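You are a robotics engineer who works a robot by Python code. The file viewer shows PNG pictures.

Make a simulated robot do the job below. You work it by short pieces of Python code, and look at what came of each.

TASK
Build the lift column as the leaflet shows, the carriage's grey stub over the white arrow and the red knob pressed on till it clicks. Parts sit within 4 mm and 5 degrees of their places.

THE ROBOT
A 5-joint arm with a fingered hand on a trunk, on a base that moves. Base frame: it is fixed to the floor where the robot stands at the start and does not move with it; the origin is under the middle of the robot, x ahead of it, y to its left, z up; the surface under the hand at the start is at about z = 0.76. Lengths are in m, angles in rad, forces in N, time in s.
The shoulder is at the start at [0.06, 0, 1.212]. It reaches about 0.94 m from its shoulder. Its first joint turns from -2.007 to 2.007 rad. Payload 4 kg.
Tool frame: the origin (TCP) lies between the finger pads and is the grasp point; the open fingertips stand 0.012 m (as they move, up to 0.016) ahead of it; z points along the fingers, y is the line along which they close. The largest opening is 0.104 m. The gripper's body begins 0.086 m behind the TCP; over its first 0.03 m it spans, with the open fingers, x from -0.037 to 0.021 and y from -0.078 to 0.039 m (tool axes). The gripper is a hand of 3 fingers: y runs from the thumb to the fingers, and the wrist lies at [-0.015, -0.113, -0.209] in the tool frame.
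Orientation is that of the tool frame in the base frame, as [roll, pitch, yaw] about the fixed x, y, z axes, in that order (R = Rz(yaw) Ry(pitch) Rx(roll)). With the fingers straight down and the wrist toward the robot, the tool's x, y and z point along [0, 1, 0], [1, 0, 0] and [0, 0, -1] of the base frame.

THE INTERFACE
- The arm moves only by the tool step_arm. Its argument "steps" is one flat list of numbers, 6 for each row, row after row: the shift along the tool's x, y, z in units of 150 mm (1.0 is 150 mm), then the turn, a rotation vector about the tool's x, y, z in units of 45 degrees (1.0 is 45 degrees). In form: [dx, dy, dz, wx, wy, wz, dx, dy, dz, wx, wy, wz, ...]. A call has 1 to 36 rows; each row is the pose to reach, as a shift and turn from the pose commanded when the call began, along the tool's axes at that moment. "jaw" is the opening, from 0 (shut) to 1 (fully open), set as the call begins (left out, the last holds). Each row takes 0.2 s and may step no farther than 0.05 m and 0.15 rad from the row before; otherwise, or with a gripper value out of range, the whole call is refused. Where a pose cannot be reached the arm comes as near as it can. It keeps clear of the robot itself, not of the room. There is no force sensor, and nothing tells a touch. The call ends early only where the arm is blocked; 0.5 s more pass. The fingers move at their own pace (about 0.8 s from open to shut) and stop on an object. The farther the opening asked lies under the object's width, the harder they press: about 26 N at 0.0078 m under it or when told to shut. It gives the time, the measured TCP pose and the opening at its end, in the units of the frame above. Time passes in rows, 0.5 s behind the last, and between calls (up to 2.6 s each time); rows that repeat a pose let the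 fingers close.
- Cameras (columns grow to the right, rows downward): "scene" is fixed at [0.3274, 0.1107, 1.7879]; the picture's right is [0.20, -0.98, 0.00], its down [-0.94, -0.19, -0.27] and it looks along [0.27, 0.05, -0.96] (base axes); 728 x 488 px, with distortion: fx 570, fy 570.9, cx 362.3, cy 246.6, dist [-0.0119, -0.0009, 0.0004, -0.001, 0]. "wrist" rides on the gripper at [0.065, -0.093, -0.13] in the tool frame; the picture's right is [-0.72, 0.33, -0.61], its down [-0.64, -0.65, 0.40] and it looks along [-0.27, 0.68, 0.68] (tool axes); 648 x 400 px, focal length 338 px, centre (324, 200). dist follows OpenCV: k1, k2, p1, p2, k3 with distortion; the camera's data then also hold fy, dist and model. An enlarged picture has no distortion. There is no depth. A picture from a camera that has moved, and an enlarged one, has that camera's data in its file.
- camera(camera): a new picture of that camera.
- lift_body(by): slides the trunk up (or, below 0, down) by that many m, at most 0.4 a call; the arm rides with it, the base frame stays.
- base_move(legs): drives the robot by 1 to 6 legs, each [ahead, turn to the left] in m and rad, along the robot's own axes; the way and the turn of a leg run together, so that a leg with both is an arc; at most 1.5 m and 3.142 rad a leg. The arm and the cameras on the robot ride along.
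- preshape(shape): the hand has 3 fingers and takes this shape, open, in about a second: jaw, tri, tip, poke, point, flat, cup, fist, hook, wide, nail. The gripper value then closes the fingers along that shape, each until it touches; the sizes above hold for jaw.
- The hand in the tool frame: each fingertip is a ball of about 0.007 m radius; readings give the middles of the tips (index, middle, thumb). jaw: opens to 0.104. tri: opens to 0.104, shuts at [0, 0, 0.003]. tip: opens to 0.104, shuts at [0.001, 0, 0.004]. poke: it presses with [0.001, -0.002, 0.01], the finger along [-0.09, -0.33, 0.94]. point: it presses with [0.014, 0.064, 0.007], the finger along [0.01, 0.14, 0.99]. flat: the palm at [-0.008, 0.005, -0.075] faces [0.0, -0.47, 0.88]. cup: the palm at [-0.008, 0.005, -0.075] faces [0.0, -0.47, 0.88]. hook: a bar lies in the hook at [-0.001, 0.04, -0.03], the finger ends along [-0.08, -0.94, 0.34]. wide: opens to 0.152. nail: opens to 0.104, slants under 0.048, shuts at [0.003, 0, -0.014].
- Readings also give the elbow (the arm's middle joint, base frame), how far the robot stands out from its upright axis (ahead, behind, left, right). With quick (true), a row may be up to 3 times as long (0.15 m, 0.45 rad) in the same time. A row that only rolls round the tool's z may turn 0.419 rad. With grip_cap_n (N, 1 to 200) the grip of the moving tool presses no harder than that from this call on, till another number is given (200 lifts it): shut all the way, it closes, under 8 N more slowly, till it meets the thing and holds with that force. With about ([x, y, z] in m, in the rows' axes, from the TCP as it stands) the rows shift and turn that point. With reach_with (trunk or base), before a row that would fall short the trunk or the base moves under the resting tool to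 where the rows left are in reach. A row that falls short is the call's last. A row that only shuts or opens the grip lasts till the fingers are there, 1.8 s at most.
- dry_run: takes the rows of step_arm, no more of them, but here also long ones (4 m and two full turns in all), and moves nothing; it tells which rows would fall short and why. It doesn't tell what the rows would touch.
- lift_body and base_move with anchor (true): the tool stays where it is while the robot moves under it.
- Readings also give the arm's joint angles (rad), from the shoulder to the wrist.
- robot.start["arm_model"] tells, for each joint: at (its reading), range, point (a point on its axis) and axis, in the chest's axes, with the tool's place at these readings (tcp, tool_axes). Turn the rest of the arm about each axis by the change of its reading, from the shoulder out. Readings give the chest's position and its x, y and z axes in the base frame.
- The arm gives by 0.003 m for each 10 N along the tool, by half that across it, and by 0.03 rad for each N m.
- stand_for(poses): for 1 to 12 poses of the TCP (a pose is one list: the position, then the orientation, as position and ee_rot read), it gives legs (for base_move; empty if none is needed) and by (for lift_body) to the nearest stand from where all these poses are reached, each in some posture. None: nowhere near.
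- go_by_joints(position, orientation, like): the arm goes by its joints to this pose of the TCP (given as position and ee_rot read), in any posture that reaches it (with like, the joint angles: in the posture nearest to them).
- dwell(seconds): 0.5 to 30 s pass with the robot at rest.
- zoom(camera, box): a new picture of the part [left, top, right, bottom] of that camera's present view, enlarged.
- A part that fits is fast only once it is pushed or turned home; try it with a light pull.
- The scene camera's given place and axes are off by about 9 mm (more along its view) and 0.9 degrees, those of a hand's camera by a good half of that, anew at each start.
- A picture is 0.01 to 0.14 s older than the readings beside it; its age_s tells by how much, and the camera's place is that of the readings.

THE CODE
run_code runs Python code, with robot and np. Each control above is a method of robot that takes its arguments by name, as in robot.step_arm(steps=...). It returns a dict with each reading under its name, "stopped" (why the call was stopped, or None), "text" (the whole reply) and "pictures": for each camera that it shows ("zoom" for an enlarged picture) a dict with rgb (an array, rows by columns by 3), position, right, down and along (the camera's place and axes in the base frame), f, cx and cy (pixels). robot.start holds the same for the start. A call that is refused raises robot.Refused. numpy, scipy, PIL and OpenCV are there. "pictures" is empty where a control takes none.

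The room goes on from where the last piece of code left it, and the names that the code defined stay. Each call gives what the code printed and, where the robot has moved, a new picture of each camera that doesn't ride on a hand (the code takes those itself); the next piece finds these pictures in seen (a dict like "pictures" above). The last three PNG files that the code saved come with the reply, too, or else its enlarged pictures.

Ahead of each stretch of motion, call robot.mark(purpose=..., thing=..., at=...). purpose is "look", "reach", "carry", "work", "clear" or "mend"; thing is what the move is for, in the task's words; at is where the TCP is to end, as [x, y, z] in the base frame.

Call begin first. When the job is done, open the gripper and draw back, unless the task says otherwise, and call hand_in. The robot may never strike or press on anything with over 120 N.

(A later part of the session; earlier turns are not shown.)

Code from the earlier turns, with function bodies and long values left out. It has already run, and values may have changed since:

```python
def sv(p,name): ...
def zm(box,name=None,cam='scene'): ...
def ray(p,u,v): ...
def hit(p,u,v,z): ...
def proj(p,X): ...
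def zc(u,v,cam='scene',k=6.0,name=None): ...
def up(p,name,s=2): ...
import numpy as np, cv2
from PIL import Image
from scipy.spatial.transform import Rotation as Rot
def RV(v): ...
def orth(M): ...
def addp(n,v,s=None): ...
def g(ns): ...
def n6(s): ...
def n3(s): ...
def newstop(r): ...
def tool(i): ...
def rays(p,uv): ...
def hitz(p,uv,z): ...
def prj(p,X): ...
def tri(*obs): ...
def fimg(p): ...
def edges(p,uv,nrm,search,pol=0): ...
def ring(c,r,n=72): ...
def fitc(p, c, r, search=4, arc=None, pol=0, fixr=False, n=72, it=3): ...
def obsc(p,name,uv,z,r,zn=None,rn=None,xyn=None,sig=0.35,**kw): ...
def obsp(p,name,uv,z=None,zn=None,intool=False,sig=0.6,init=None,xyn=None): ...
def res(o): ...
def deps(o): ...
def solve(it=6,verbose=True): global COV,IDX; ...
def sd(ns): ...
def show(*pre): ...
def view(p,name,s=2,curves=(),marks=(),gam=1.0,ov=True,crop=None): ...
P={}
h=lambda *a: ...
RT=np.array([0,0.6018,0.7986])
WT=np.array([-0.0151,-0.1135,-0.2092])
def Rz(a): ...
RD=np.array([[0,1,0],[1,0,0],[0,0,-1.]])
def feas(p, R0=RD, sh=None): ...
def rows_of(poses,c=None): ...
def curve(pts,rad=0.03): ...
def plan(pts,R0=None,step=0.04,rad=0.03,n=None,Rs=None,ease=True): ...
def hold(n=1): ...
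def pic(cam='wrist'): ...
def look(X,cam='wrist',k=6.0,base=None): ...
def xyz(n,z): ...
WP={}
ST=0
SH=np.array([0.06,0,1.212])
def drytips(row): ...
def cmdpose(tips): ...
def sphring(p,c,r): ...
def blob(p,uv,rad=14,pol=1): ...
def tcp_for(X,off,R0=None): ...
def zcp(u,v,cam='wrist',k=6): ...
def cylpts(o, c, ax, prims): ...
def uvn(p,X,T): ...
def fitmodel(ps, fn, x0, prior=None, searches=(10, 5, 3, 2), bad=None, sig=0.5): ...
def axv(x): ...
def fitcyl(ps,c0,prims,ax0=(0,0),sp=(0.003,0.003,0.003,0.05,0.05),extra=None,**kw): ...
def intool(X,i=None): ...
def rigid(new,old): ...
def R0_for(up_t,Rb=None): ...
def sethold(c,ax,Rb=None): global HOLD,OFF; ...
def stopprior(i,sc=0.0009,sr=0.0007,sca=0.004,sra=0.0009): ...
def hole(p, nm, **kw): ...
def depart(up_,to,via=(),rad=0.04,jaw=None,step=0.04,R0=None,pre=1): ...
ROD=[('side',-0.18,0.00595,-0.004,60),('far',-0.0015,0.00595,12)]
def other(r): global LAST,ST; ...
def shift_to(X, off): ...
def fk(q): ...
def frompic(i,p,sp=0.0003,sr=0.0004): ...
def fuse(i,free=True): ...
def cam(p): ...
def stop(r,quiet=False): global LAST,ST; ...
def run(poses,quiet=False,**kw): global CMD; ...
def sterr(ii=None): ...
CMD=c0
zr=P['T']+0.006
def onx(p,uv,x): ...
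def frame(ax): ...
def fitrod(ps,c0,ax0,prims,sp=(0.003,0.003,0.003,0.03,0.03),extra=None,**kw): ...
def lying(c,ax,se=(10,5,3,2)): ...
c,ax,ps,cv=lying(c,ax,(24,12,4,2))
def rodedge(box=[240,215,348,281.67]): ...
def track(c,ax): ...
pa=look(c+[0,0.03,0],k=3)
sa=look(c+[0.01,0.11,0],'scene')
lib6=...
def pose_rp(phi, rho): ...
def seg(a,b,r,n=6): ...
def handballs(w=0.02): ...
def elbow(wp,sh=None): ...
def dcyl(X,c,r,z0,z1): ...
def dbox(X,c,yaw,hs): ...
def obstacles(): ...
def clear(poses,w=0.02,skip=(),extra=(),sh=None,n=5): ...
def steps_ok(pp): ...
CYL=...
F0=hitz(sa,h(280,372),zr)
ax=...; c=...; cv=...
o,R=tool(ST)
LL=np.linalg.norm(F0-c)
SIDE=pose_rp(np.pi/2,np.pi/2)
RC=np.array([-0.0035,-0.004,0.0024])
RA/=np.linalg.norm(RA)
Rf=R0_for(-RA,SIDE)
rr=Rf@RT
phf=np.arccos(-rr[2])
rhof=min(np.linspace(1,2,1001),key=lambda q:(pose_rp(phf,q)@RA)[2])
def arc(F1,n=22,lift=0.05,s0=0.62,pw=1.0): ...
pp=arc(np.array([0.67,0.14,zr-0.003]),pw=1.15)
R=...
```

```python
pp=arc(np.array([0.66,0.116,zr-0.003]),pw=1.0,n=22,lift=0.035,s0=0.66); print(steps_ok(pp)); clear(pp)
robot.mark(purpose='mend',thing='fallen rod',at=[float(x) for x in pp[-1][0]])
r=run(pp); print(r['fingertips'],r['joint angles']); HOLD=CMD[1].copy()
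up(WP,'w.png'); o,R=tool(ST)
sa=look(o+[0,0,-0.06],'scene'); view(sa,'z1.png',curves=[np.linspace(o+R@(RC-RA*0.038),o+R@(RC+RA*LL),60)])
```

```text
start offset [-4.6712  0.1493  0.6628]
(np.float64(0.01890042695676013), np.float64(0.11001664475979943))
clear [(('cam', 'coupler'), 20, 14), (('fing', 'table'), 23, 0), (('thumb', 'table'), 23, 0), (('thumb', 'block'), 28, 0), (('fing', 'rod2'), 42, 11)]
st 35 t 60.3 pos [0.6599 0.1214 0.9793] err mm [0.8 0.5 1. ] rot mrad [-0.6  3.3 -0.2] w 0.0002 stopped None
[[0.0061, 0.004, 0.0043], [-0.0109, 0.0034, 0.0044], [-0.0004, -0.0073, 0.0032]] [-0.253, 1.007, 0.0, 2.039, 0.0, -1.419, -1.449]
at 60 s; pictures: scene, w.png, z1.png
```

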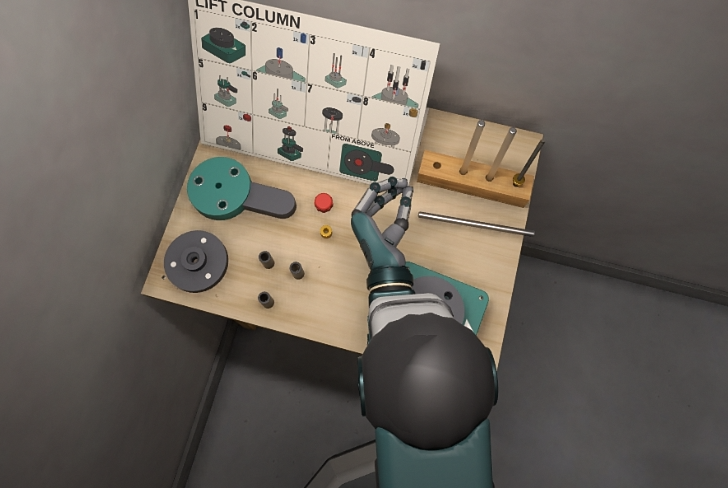

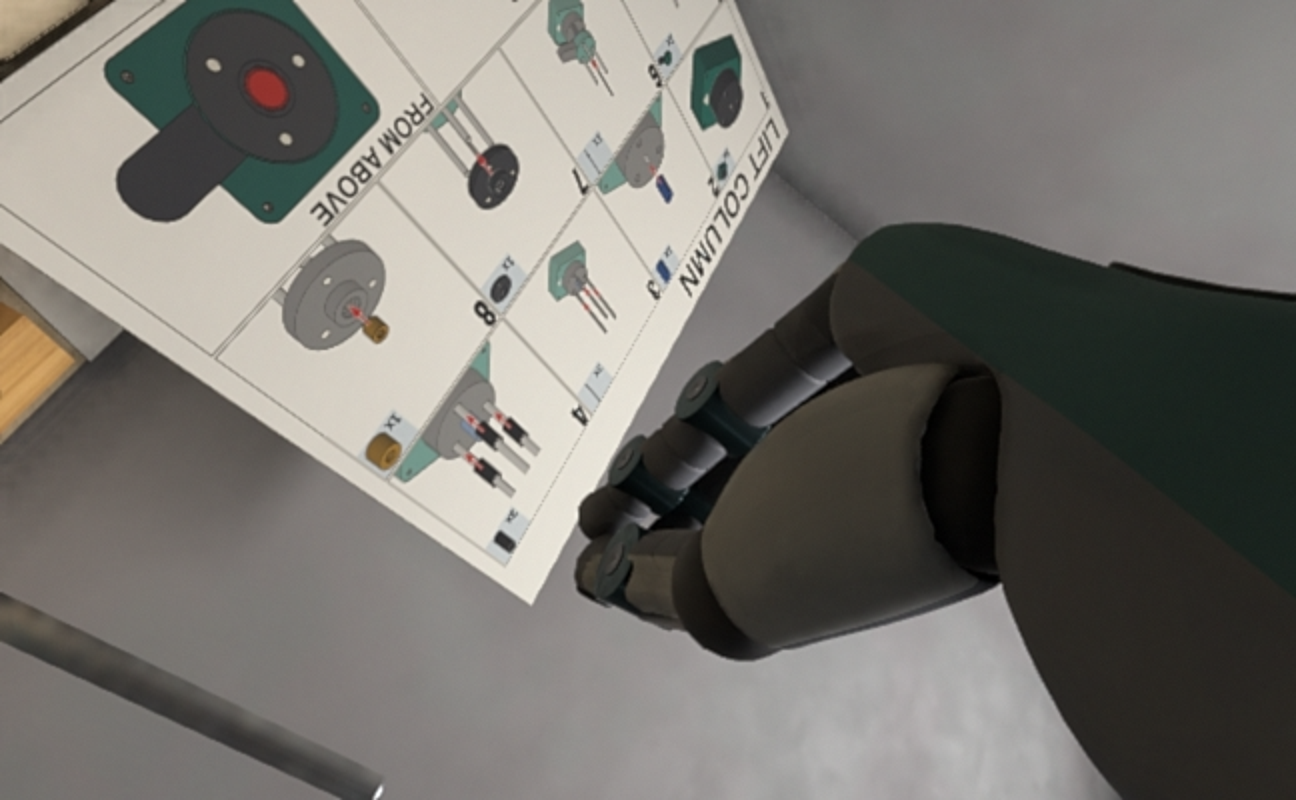

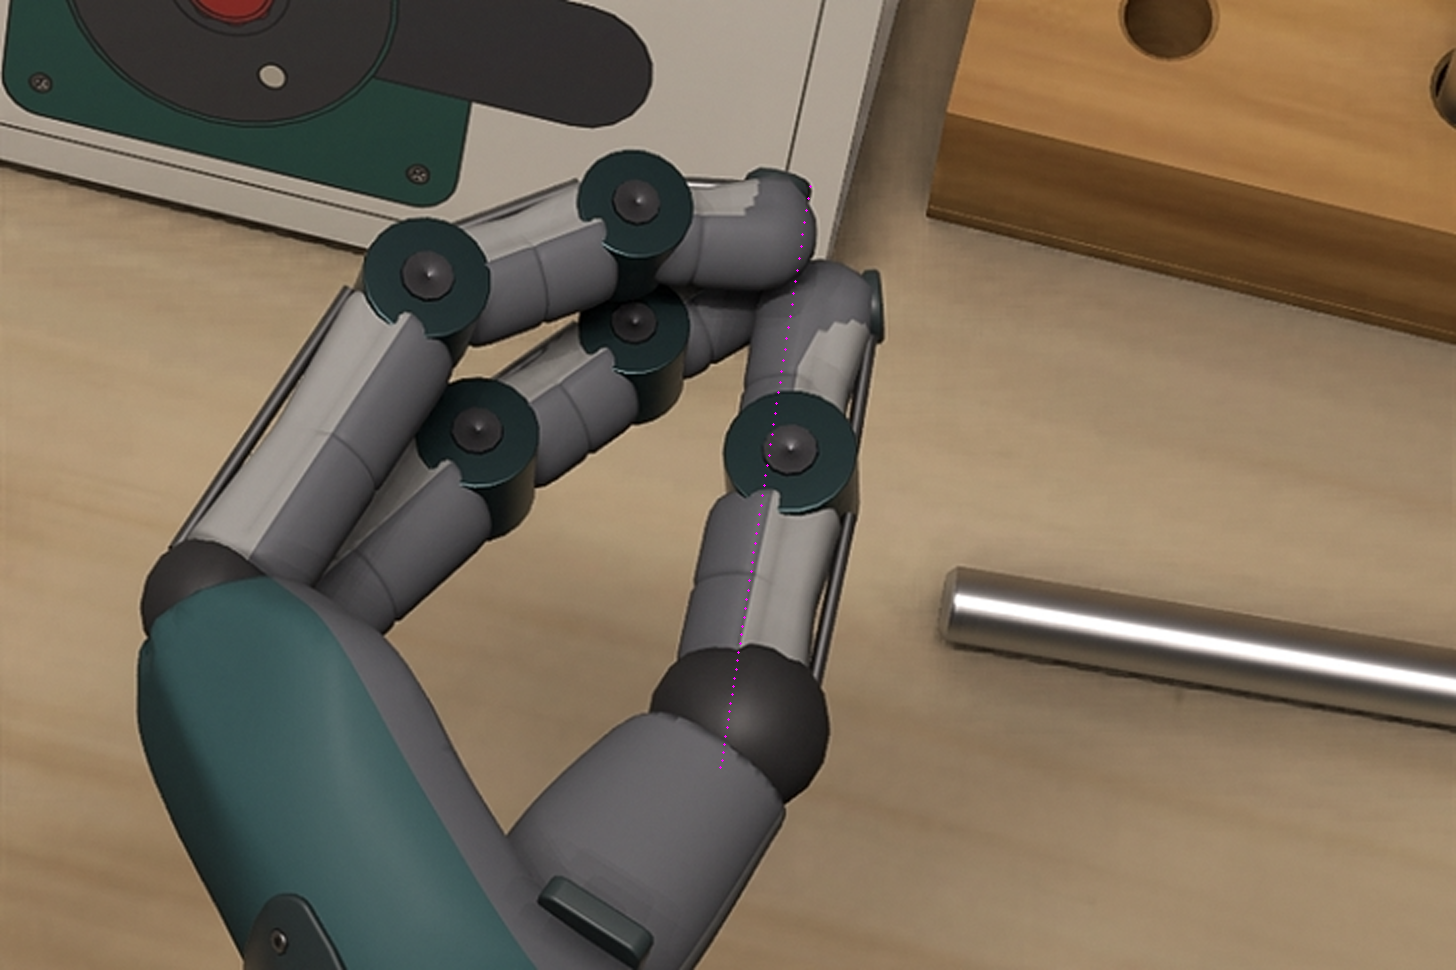

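```python
def toolgrid(p,name,x=-0.003,gam=0.8,s=2,extra=()):
    o,R=tool(p['stop']); cv=[]
    for y in np.arange(-0.06,0.081,0.02):
        for z in np.arange(-0.12,0.021,0.02): cv.append(o+R@[x,y,z])
    view(p,name,curves=[np.array(cv)]+list(extra),marks=[o+R@[x,0,0]],gam=gam,s=s)
def sidepic():
    o,R=tool(ST); return look(o+R@[0,0.01,-0.045],'scene',k=5)
toolgrid(sidepic(),'z1.png')
r=stop(robot.preshape(shape='hook')); print(r['fingertips'],r['width'])
toolgrid(sidepic(),'z2.png')
r=run(hold(1),jaw=0.0,grip_cap_n=200); print(r['fingertips'],r['width'])
toolgrid(sidepic(),'z3.png')
```

```text
st 36 t 61.9 pos [0.6598 0.1216 0.9793] err mm [0.7 0.7 1. ] rot mrad [-0.4  3.4 -0.1] w 0.0398 stopped None
[[0.0076, 0.0339, -0.0154], [-0.0114, 0.0391, -0.0099], [0.0492, 0.0487, -0.0424]] 0.0398
st 37 t 64.2 pos [0.6597 0.1216 0.9792] err mm [0.6 0.6 0.9] rot mrad [-0.4  3.7 -0.1] w 0.0001 stopped None
[[0.0068, 0.0029, -0.0567], [-0.0097, 0.0029, -0.0553], [0.0399, 0.0525, -0.044]] 0.0001
at 64 s; pictures: scene, z1.png, z2.png, z3.png
```

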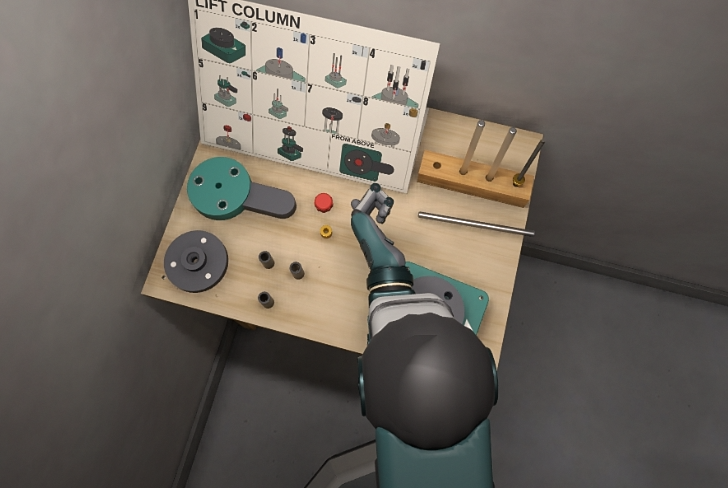

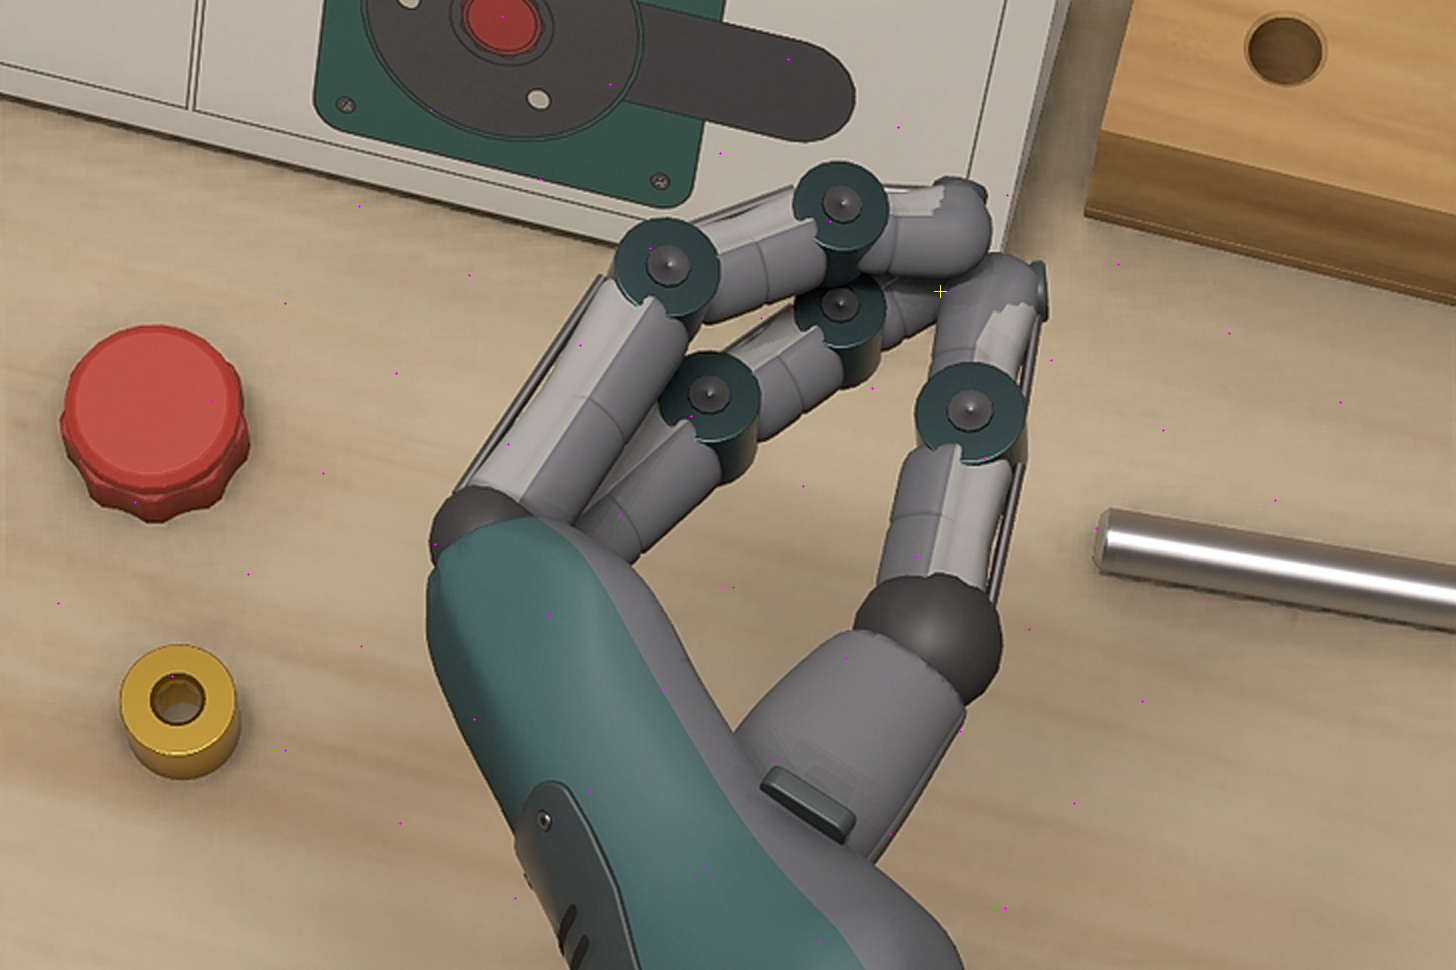

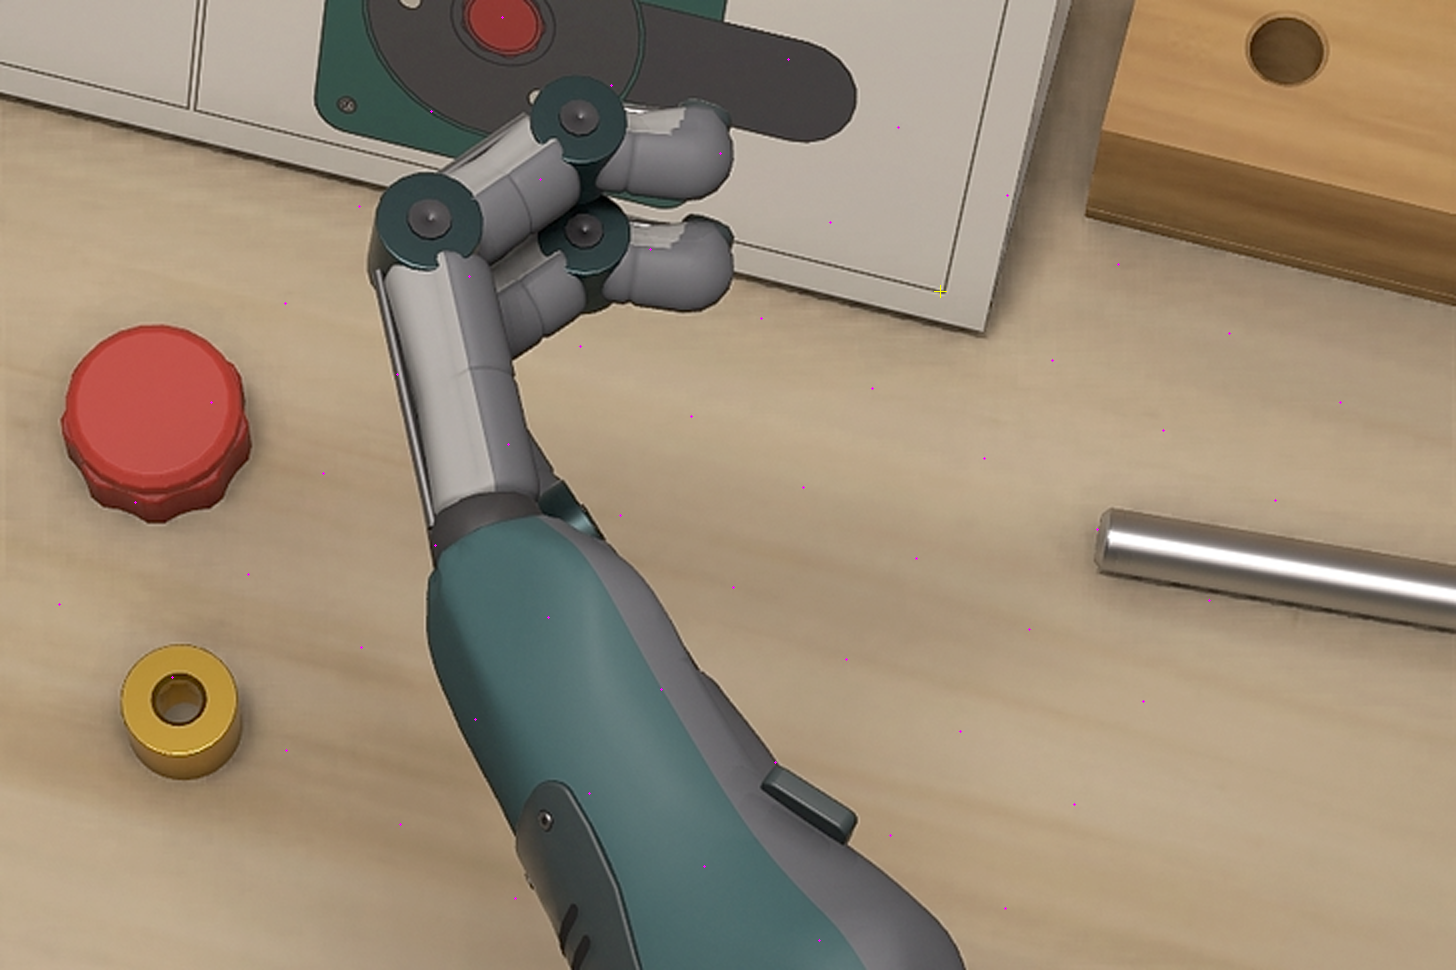

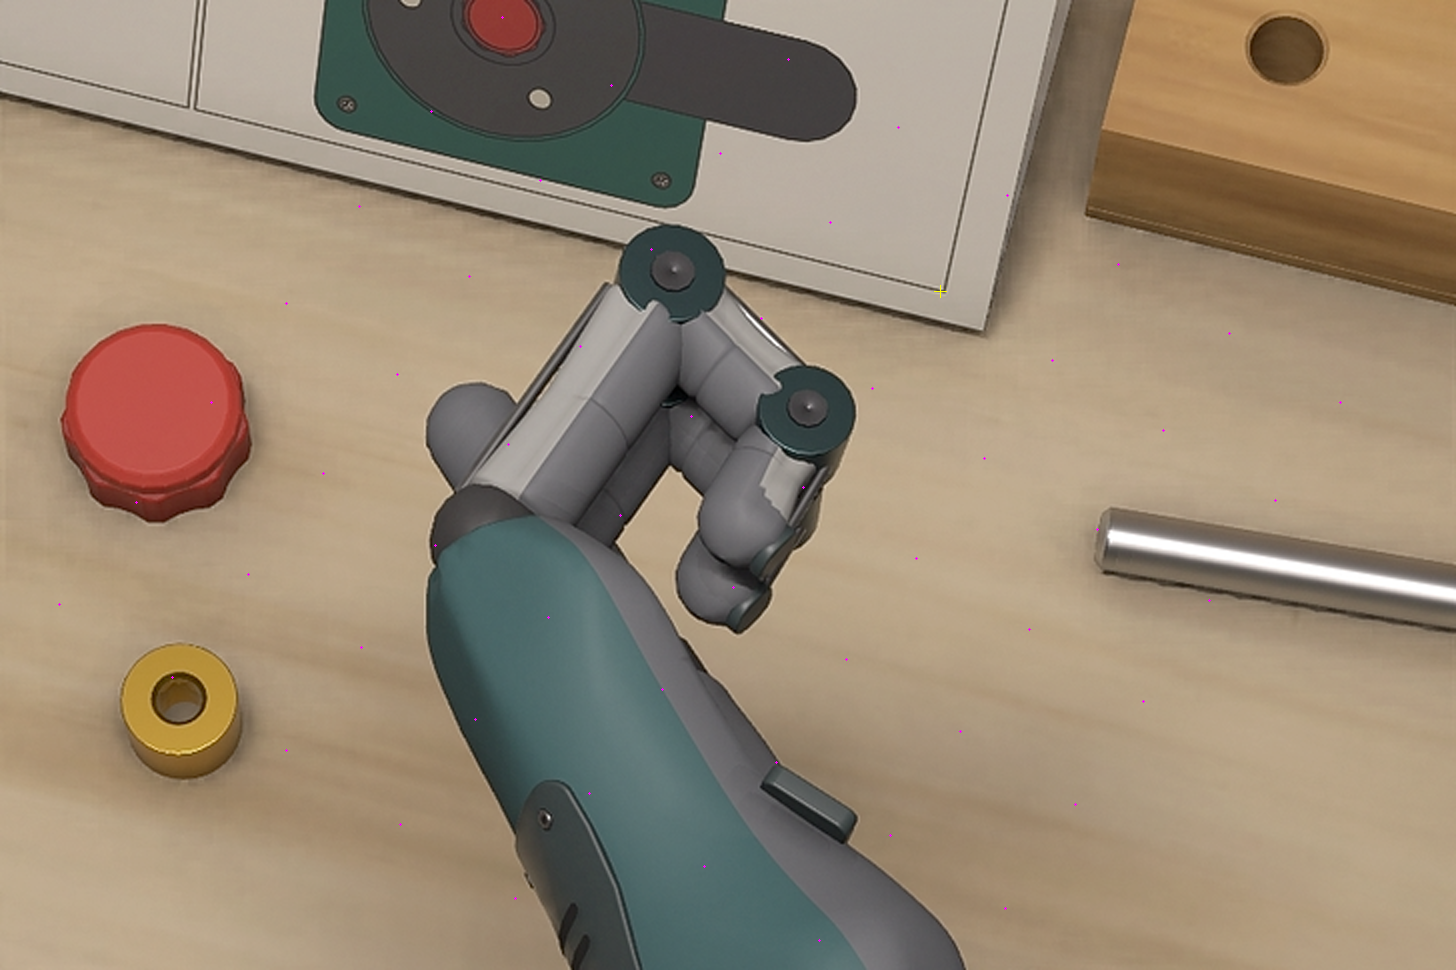

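```python
sa=zcp(450,218,'scene'); sb=zcp(500,226,'scene')
tg=tcp_for(xyz('t2',P['rod.z']-0.013),[-0.0024,0.0017,0],RD)
robot.mark(purpose='reach',thing='second rod',at=[float(x) for x in tg])
stop(robot.preshape(shape='jaw'))
HOLD=RD.copy(); TURNBY=1.25
pp=plan([[0.70,0.09,1.06],tg+[0,0,0.075],tg+[0,0,0.03]],rad=[0.05,0.03],n=19); TURNBY=1.0
c0=CMD; CMD=pp[-1]; pp+=plan([tg],n=2,ease=False); CMD=c0
print(steps_ok(pp)); clear(pp,w=0.03); print(robot.dry_run(steps=rows_of(pp))['text'])
r=run(pp,jaw=0.22); print(r['fingertips'])
def standing(nm,c=None,se=(14,8,4,2)):
    c=xyz('t'+nm,'rod.z') if c is None else c
    w1=look(c+[0,0,-0.02],k=4); w2=look(xyz('r'+nm,0.84),k=4)
    c,ax,cv=fitcyl([w1,w2],c,ROD,sp=(0.003,0.003,0.001,0.01,0.01),searches=se); print('top',c,ax,'tool',intool(c)*1e3); return c,ax,(w1,w2),cv
c,ax,ps,cv=standing('2'); view(ps[0],'z1.png',gam=0.7,curves=[cv[0]]); up(sa,'z2.png'); up(sb,'z3.png')
```

```text
st 38 t 65.1 pos [0.6598 0.1217 0.9793] err mm [0.7 0.7 1. ] rot mrad [-0.5  3.4 -0. ] w 0.0965 stopped None
(np.float64(0.015000000000000013), np.float64(0.166871335246999))
clear [(('fing', 'rod2'), 8, 19), (('thumb', 'rod2'), 9, 19), (('fing', 'rod3'), 34, 19), (('cam', 'coupler'), 36, 0), (('thumb', 'rod3'), 41, 20)]
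every row is in reach
fingertips at the last pose, as now bent (base frame): [[0.848, 0.026, 0.969], [0.847, 0.009, 0.968], [0.732, 0.02, 0.97]]
Traceback (most recent call last):
  File "code56", line 10, in <module>
    r=run(pp,jaw=0.22); print(r['fingertips'])
Refused: row 13 steps farther than a row can; nothing moved
at 65 s; pictures: scene, 252_zoom.png, 253_zoom.png
```

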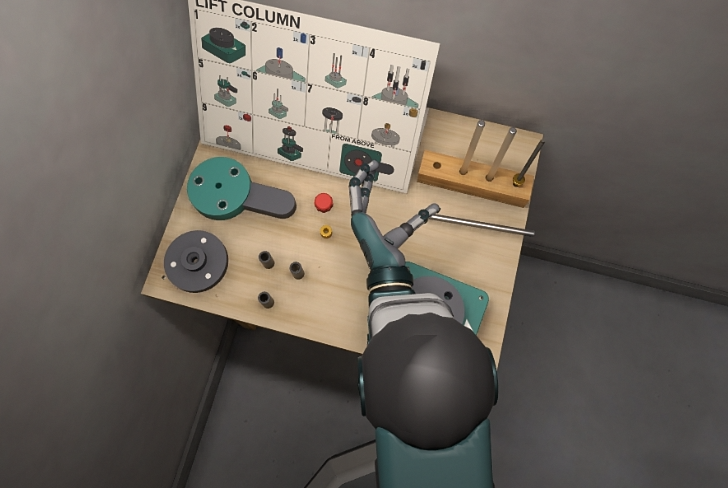

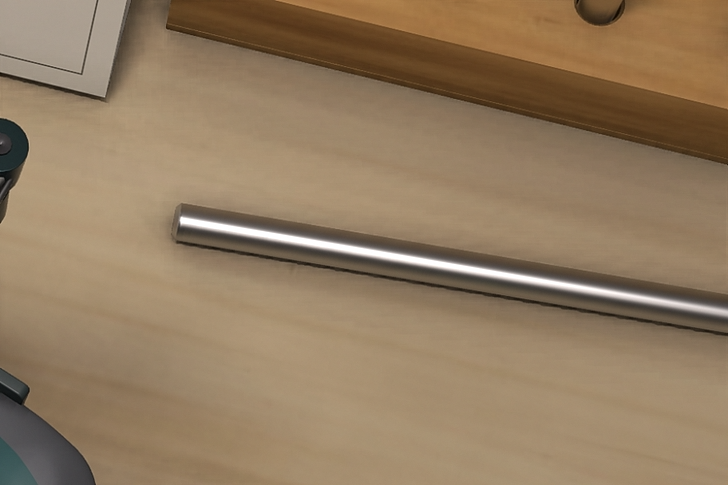

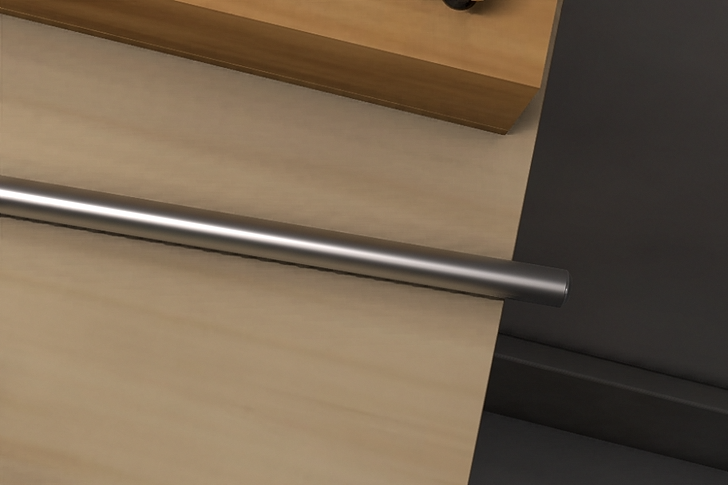

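```python
lib7=r'''
RTn=RT/np.linalg.norm(RT)
def pose_rp(phi,rho): return RV([0,-(phi-np.arccos(RTn[2])),0])@RD@RV(-RTn*rho)
def rp_of(R):
    r=R@RTn; phi=np.arccos(np.clip(-r[2],-1,1)); Q=Rz(-np.arctan2(r[1],r[0]))@R
    return np.array([phi,-Rot.from_matrix(pose_rp(phi,0).T@Q).as_rotvec()@RTn])
def plan(pts,R0=None,step=0.04,rad=0.03,n=None,ease=True,turn=(0,1),start=None):
    p0,Rs=CMD if start is None else start
    C=curve([p0]+list(pts),rad); s=np.r_[0,np.cumsum(np.linalg.norm(np.diff(C,axis=0),axis=1))]; L=s[-1]
    a=rp_of(Rs); b=rp_of(HOLD if R0 is None else R0); ang=np.linalg.norm(b-a)/(turn[1]-turn[0])
    if n is None: n=max(int(np.ceil(L/step))+(2 if ease and L>step else 0),int(np.ceil(ang/0.115))+(2 if ang>0.3 else 0),1)
    w=np.ones(n)
    if ease and n>=4: w[0]=0.4;w[-1]=0.3;w[1]=0.8;w[-2]=0.65
    u=np.cumsum(w)/w.sum(); out=[]
    for t in u:
        p=np.array([np.interp(t*L,s,C[:,k]) for k in range(3)]); f=np.clip((t-turn[0])/(turn[1]-turn[0]),0,1)
        out.append((p,feas(p,pose_rp(*(a+(b-a)*f)))))
    return out
'''
open('lib7.py','w').write(lib7); exec(lib7)
print(np.degrees(rp_of(CMD[1])),np.degrees(rp_of(RD)))
FE1=hitz(sa,np.array([173,222.]),zr); FE2=hitz(sb,np.array([570,289.]),zr); print(FE1,FE2,np.linalg.norm(FE1-FE2))
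pp=plan([[0.70,0.09,1.06],tg+[0,0,0.075],tg+[0,0,0.03]],rad=[0.05,0.03],turn=(0,0.9))
pp+=plan([tg],n=2,ease=False,start=pp[-1])
print(len(pp),steps_ok(pp)); clear(pp,w=0.03)
r=run(pp,jaw=0.22); print(r['fingertips'])
def standing(nm,c=None,se=(14,8,4,2)):
    c=xyz('t'+nm,'rod.z') if c is None else c
    w1=look(c+[0,0,-0.02],k=4); w2=look(xyz('r'+nm,0.84),k=4)
    c,ax,cv=fitcyl([w1,w2],c,ROD,sp=(0.003,0.003,0.001,0.01,0.01),searches=se); print('top',c,ax,'tool',intool(c)*1e3); return c,ax,(w1,w2),cv
c,ax,ps,cv=standing('2'); view(ps[0],'z1.png',gam=0.7,curves=[cv[0]])
```

```text
[86.9743 83.0216] [37.0005  0.    ]
[0.7046 0.0867 0.7672] [ 0.7047 -0.1339  0.7672] 0.22060192130268533
21 (np.float64(0.015000000000000013), np.float64(0.12074825909947424))
clear [(('fing', 'rod2'), 8, 19), (('thumb', 'rod2'), 9, 19), (('fing', 'rod3'), 34, 19), (('cam', 'coupler'), 36, 0), (('thumb', 'rod3'), 41, 19)]
st 39 t 69.9 pos [0.7905 0.019  0.9726] err mm [ 0.9 -0.4  0.4] rot mrad [-1.   0.5  1.2] w 0.0229 stopped None
[[0.0057, 0.0181, 0.0032], [-0.0111, 0.0184, 0.0036], [0.0, -0.0199, 0.0035]]
fit: n 163 inl 150 rms px 0.23 sd [0.2    0.1435 0.2316 2.3264 1.7115]
top [0.7905 0.0164 0.9854] [ 0.0019 -0.0022  1.    ] tool [ -2.5332   0.0102 -12.7222]
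at 70 s; pictures: scene, z1.png
```

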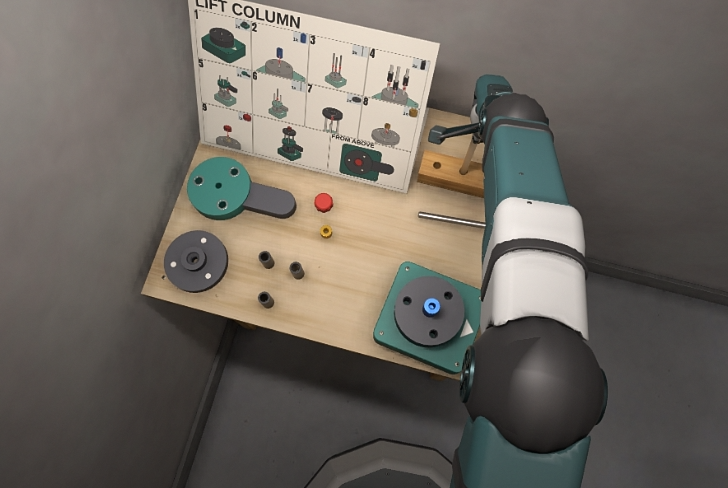

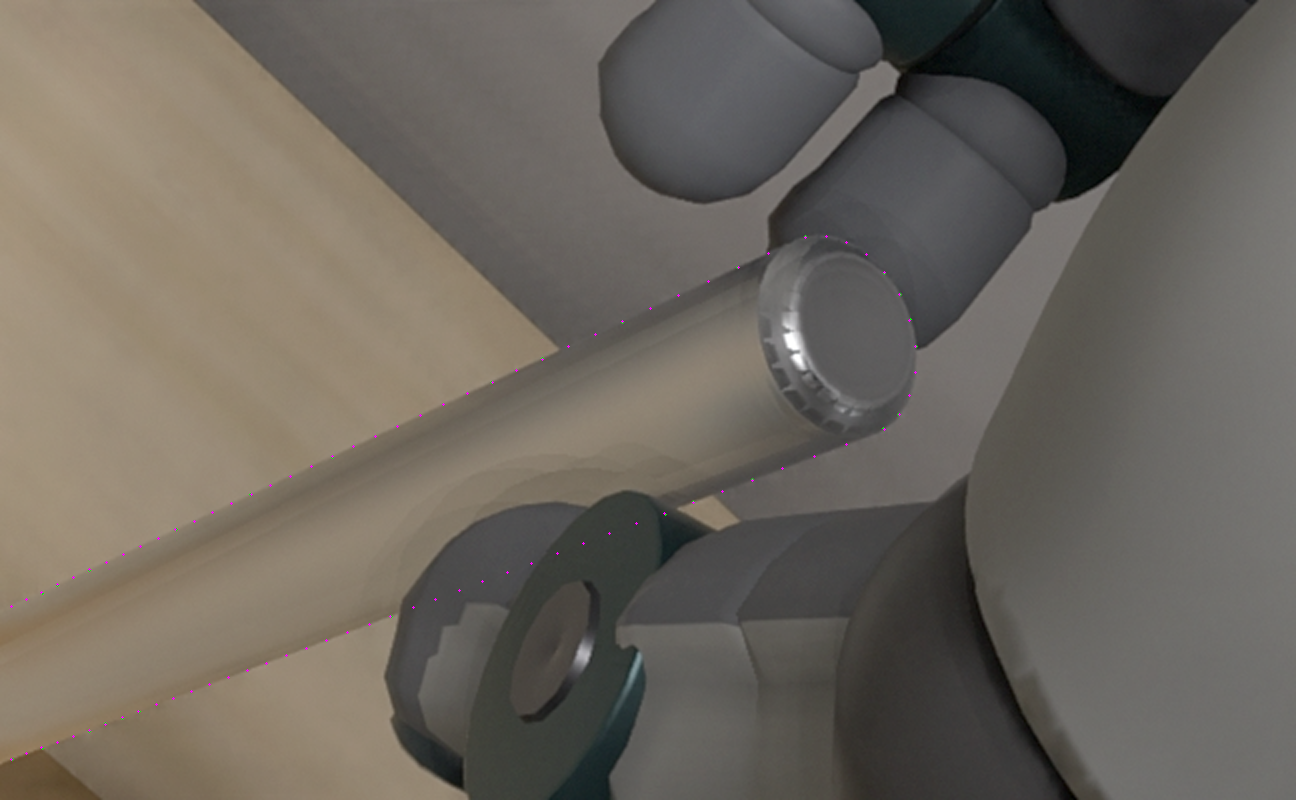

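```python
for j in (0.07,0.035):
    r=run(hold(1),jaw=j); print(r['fingertips'])
    c,ax,ps,cv=standing('2',c)
view(ps[0],'z1.png',gam=0.7,curves=[cv[0]])
stop(robot.dwell(seconds=2)); print(LAST['fingertips'])
c,ax,ps,cv=standing('2',c); view(ps[0],'z2.png',gam=0.7,curves=[cv[0]])
```

```text
st 40 t 71.2 pos [0.7905 0.019  0.9725] err mm [ 1.  -0.4  0.2] rot mrad [-1.  -0.2  1.3] w 0.0087 stopped None
[[0.0064, 0.0072, 0.0025], [-0.0108, 0.0098, 0.0038], [0.0007, -0.0085, 0.0023]]
fit: n 165 inl 151 rms px 0.25 sd [0.2382 0.1651 0.2635 2.645  1.8793]
top [0.7934 0.0151 0.9858] [ 0.0119 -0.0088  0.9999] tool [ -3.8552   2.8419 -13.3024]
st 41 t 71.9 pos [0.7906 0.019  0.9725] err mm [ 1.1 -0.4  0.3] rot mrad [-1.1 -0.4  2. ] w 0.0062 stopped None
[[0.0058, 0.0068, 0.0031], [-0.0121, 0.0105, 0.0035], [0.0012, -0.0078, 0.0019]]
fit: n 160 inl 149 rms px 0.29 sd [0.2423 0.1703 0.2686 2.6869 1.934 ]
top [0.7934 0.0149 0.9859] [ 0.0108 -0.0099  0.9999] tool [ -4.1107   2.7822 -13.3988]
st 42 t 73.9 pos [0.7907 0.019  0.9731] err mm [ 1.1 -0.4  0.9] rot mrad [-1.  -0.9  1.3] w 0.0067 stopped None
[[0.0062, 0.0079, 0.0038], [-0.0111, 0.0097, 0.0037], [0.0013, -0.0079, 0.0024]]
fit: n 159 inl 150 rms px 0.30 sd [0.2428 0.1687 0.2698 2.6829 1.9201]
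top [0.7934 0.0149 0.9861] [ 0.0107 -0.0108  0.9999] tool [ -4.0598   2.6441 -12.9639]
at 74 s; pictures: scene, z1.png, z2.png
```

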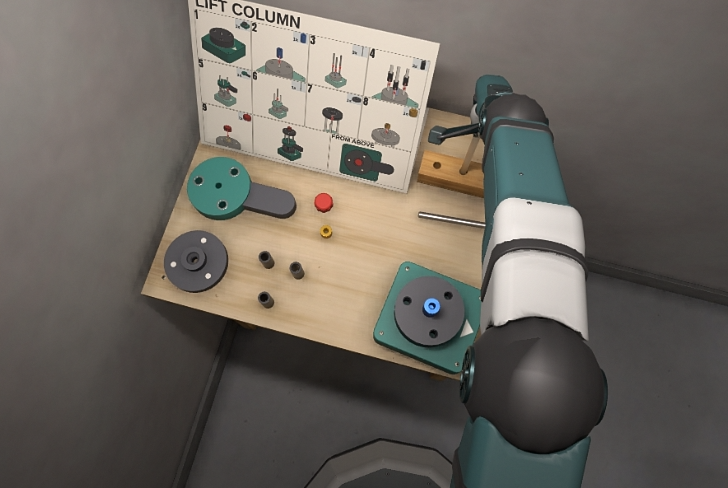

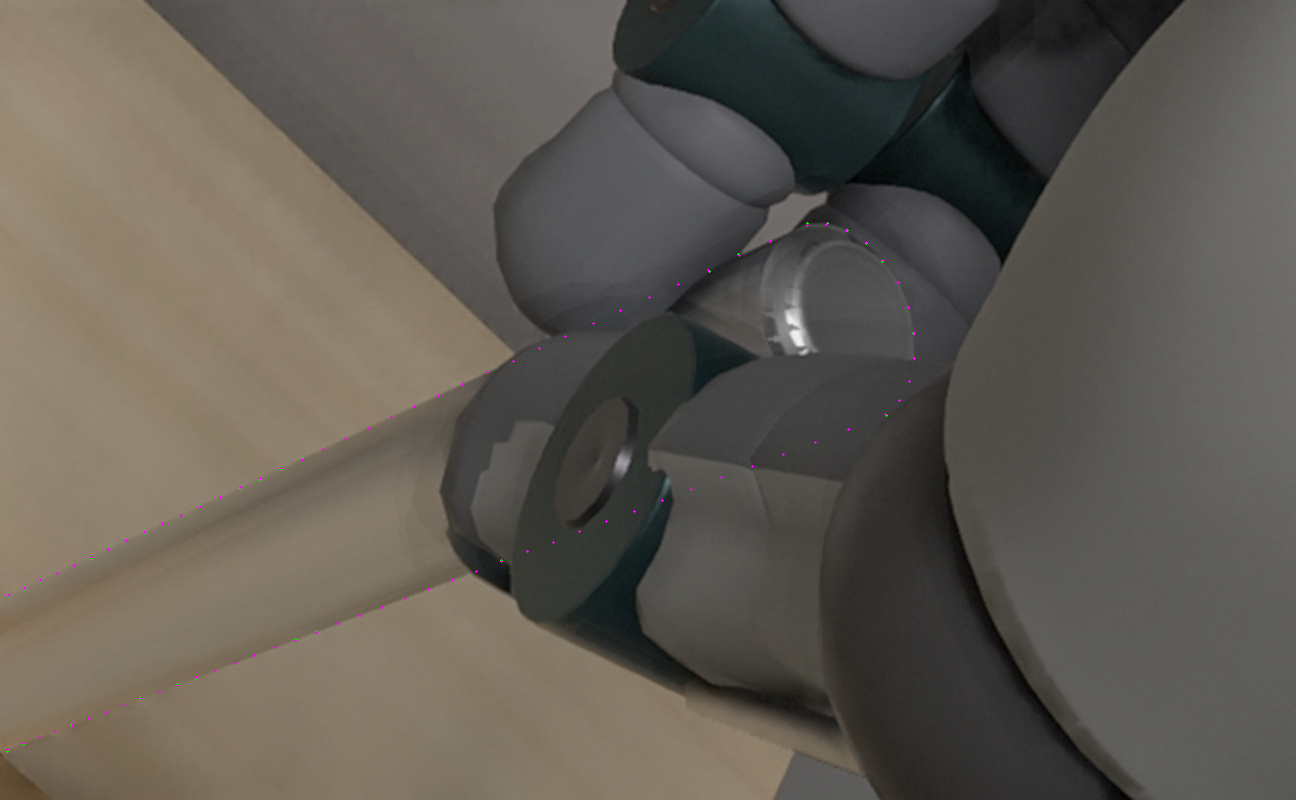

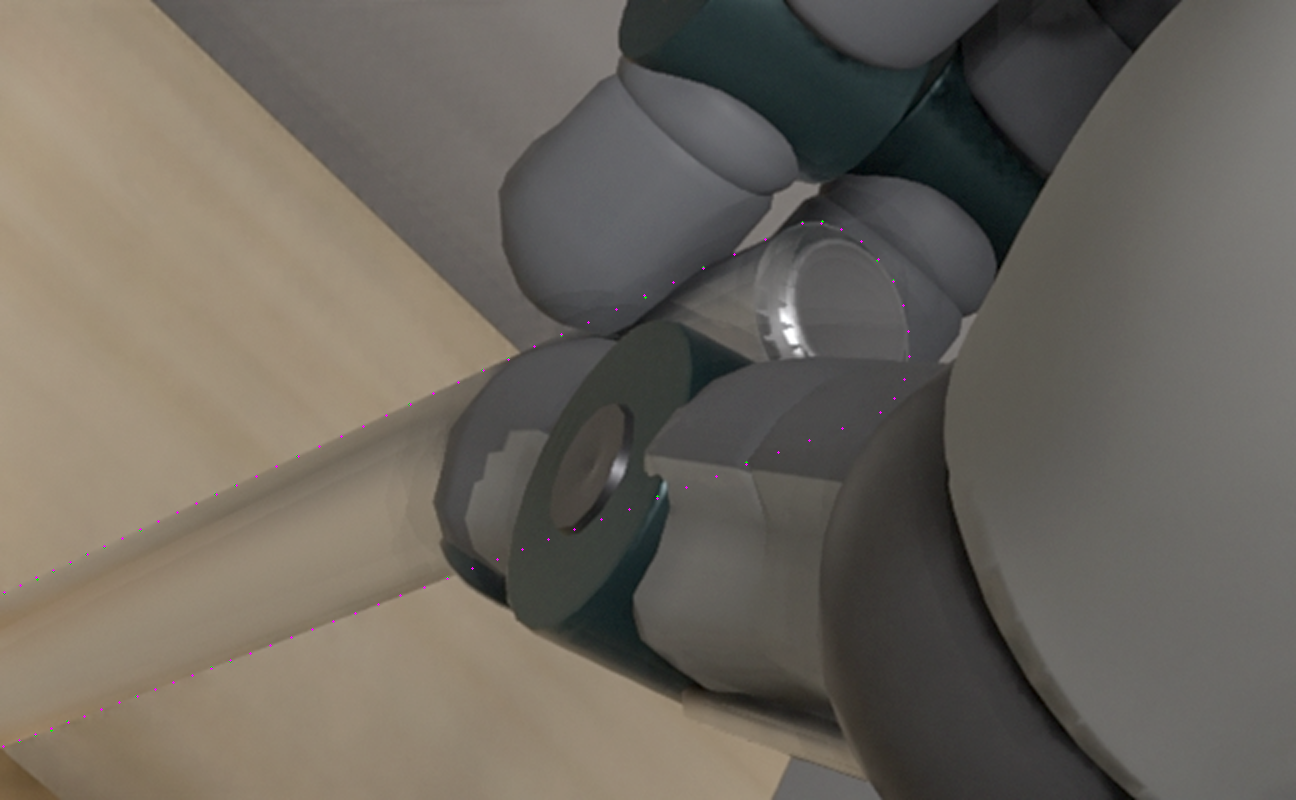

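```python
robot.mark(purpose='carry',thing='second rod',at=[float(x) for x in xyz('HC',1.02)])
run(plan([CMD[0]+[0.001,-0.001,0.02]],n=3)); print(LAST['fingertips'])
c,ax,ps,cv=standing('2',c+[0,0,0.02]); view(ps[0],'z1.png',gam=0.7,curves=[cv[0]])
stop(robot.dwell(seconds=2)); print(LAST['fingertips'])
c,ax,ps,cv=standing('2',c); view(ps[0],'z2.png',gam=0.7,curves=[cv[0]])
```

```text
st 43 t 75.0 pos [0.7914 0.0185 0.9926] err mm [0.9 0.1 0.4] rot mrad [-1.8 -0.5  2.7] w 0.0058 stopped None
[[0.0062, 0.0079, 0.0038], [-0.0111, 0.0097, 0.0037], [-0.0002, -0.0089, 0.0018]]
fit: n 148 inl 134 rms px 0.30 sd [0.2681 0.1891 0.2991 2.953  2.152 ]
top [0.7937 0.0146 1.0056] [ 0.0125 -0.0136  0.9998] tool [ -4.0164   2.2814 -12.9543]
st 44 t 77.0 pos [0.7914 0.0186 0.9922] err mm [0.8 0.2 0. ] rot mrad [-1.8  0.4  2.7] w 0.0056 stopped None
[[0.0062, 0.0079, 0.0038], [-0.0108, 0.0106, 0.0056], [-0.0005, -0.0104, 0.0017]]
fit: n 155 inl 139 rms px 0.26 sd [0.2587 0.1823 0.2853 2.7734 1.9846]
top [0.7935 0.0144 1.0076] [ 0.0203 -0.0136  0.9997] tool [ -4.1984   2.1425 -15.3853]
at 77 s; pictures: scene, z1.png, z2.png
```

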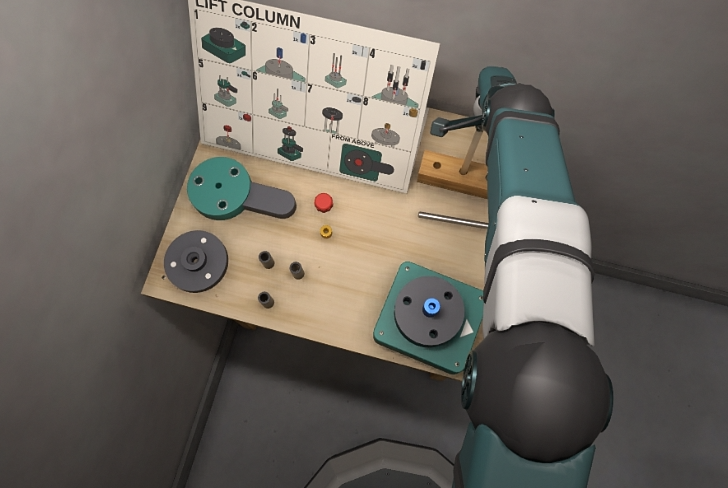

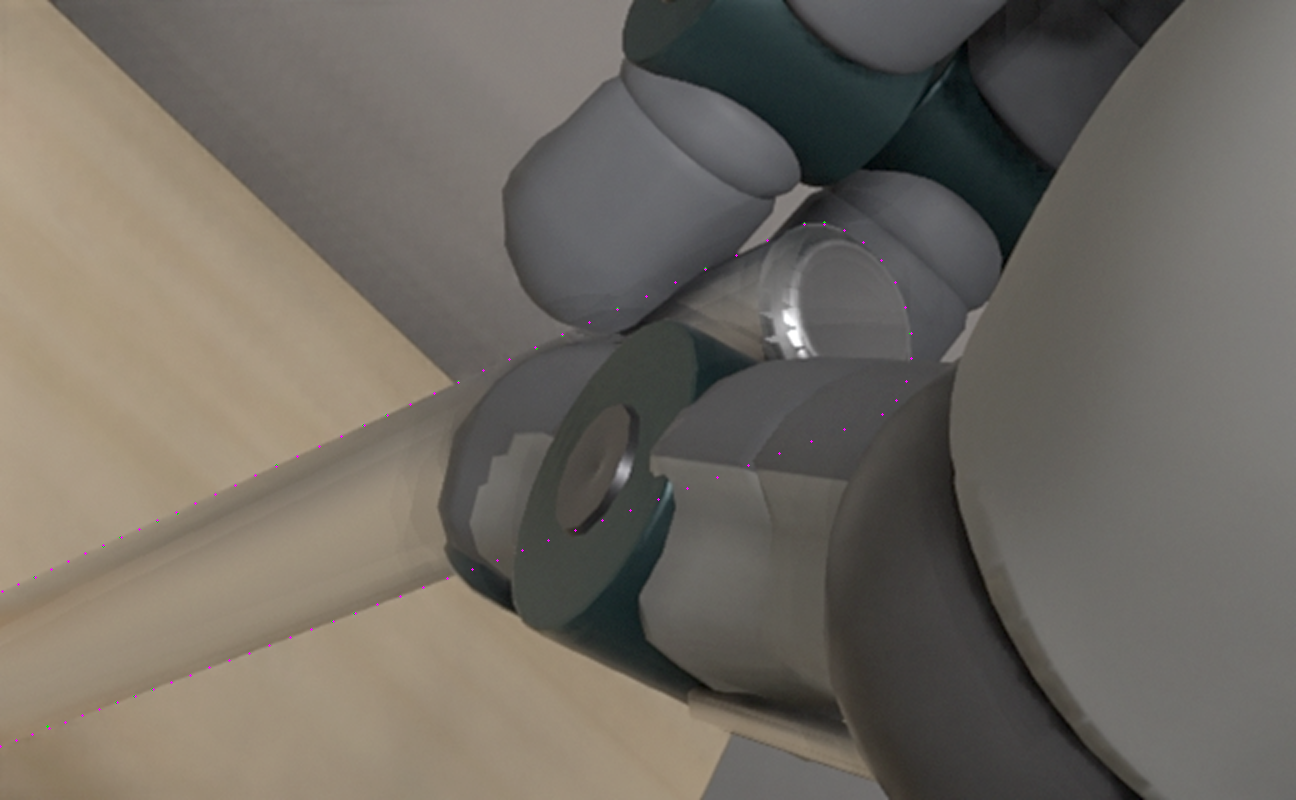

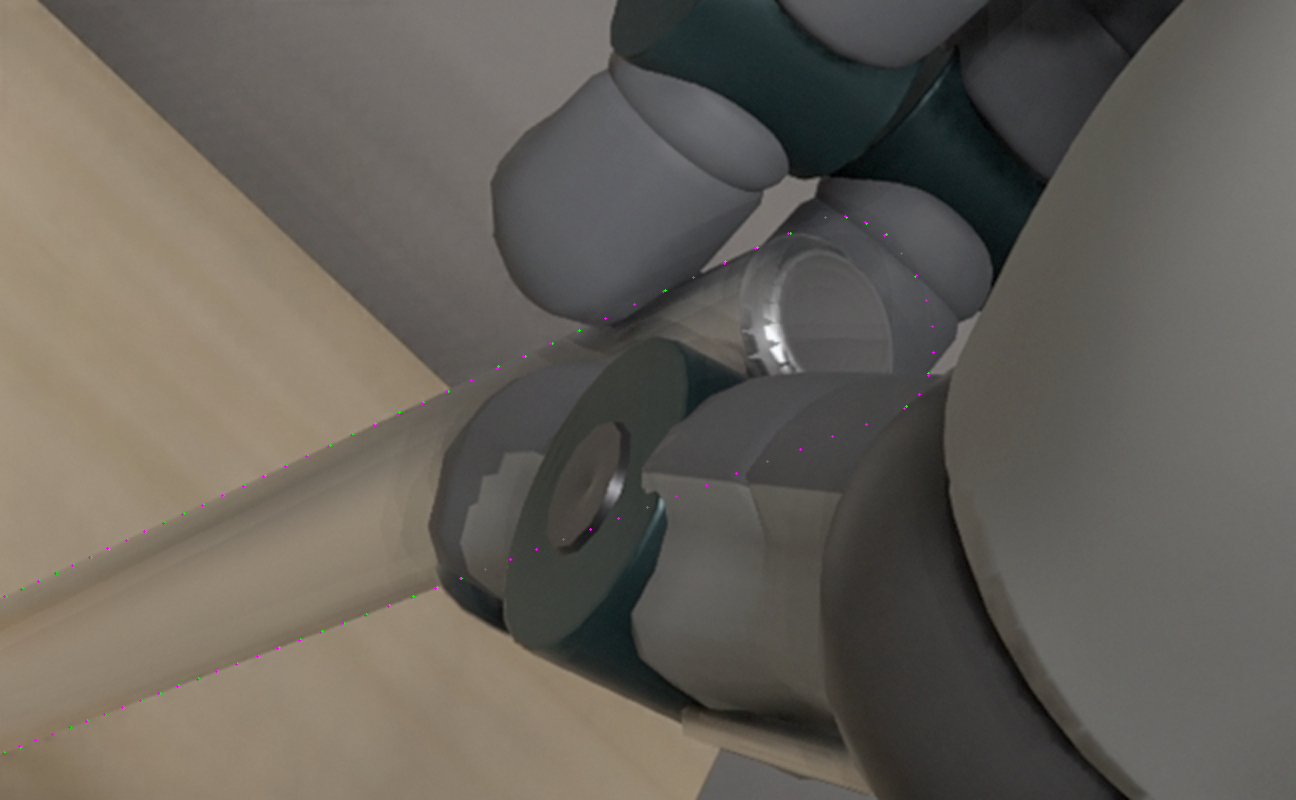

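```python
FR=[]
def snap(box=[275,225,375,287]):
    p=zm(box,None,'wrist'); p['cam']='wrist'; p['stop']=ST; FR.append((LAST['clock'],p)); print('t',LAST['clock'],LAST['fingertips'],LAST['width']); return p
def strip(fr,name,gam=0.6):
    ims=[]
    for t,p in fr:
        im=(255*(p['rgb']/255.)**gam).astype(np.uint8).copy()
        for x in range(0,648,54): im[:,x]=im[:,x]*0.75+np.array([60,60,0])
        for y in range(0,400,50): im[y]=im[y]*0.75+np.array([60,60,0])
        cv2.putText(im,'%.1f'%t,(10,25),0,0.8,(255,0,0),2); ims.append(im)
    if len(ims)%2: ims.append(ims[0]*0)
    Image.fromarray(np.vstack([np.hstack(ims[i:i+2]) for i in range(0,len(ims),2)])).save(name)
snap()
run(hold(1),jaw=0.004); snap()
for k in range(2): stop(robot.dwell(seconds=2),quiet=True); snap()
strip(FR[-4:],'z1.png')
```

```text
t 77.0 [[0.0062, 0.0079, 0.0038], [-0.0108, 0.0106, 0.0056], [-0.0005, -0.0104, 0.0017]] 0.0056
st 45 t 77.9 pos [0.7915 0.0179 0.9931] err mm [ 0.9 -0.5  0.9] rot mrad [-1.5 -1.2  2.1] w 0.0013 stopped None
t 77.9 [[0.0074, -0.0019, 0.0007], [-0.0128, 0.0012, -0.0001], [-0.0016, 0.0051, -0.0014]] 0.0013
t 80.1 [[0.0057, -0.0032, -0.0012], [-0.0105, 0.0002, 0.0026], [-0.0009, 0.0092, -0.0032]] 0.0001
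t 82.1 [[0.0057, -0.0032, -0.0012], [-0.0105, 0.0002, 0.0026], [-0.0009, 0.0092, -0.0032]] 0.0001
at 82 s; pictures: scene, z1.png
```

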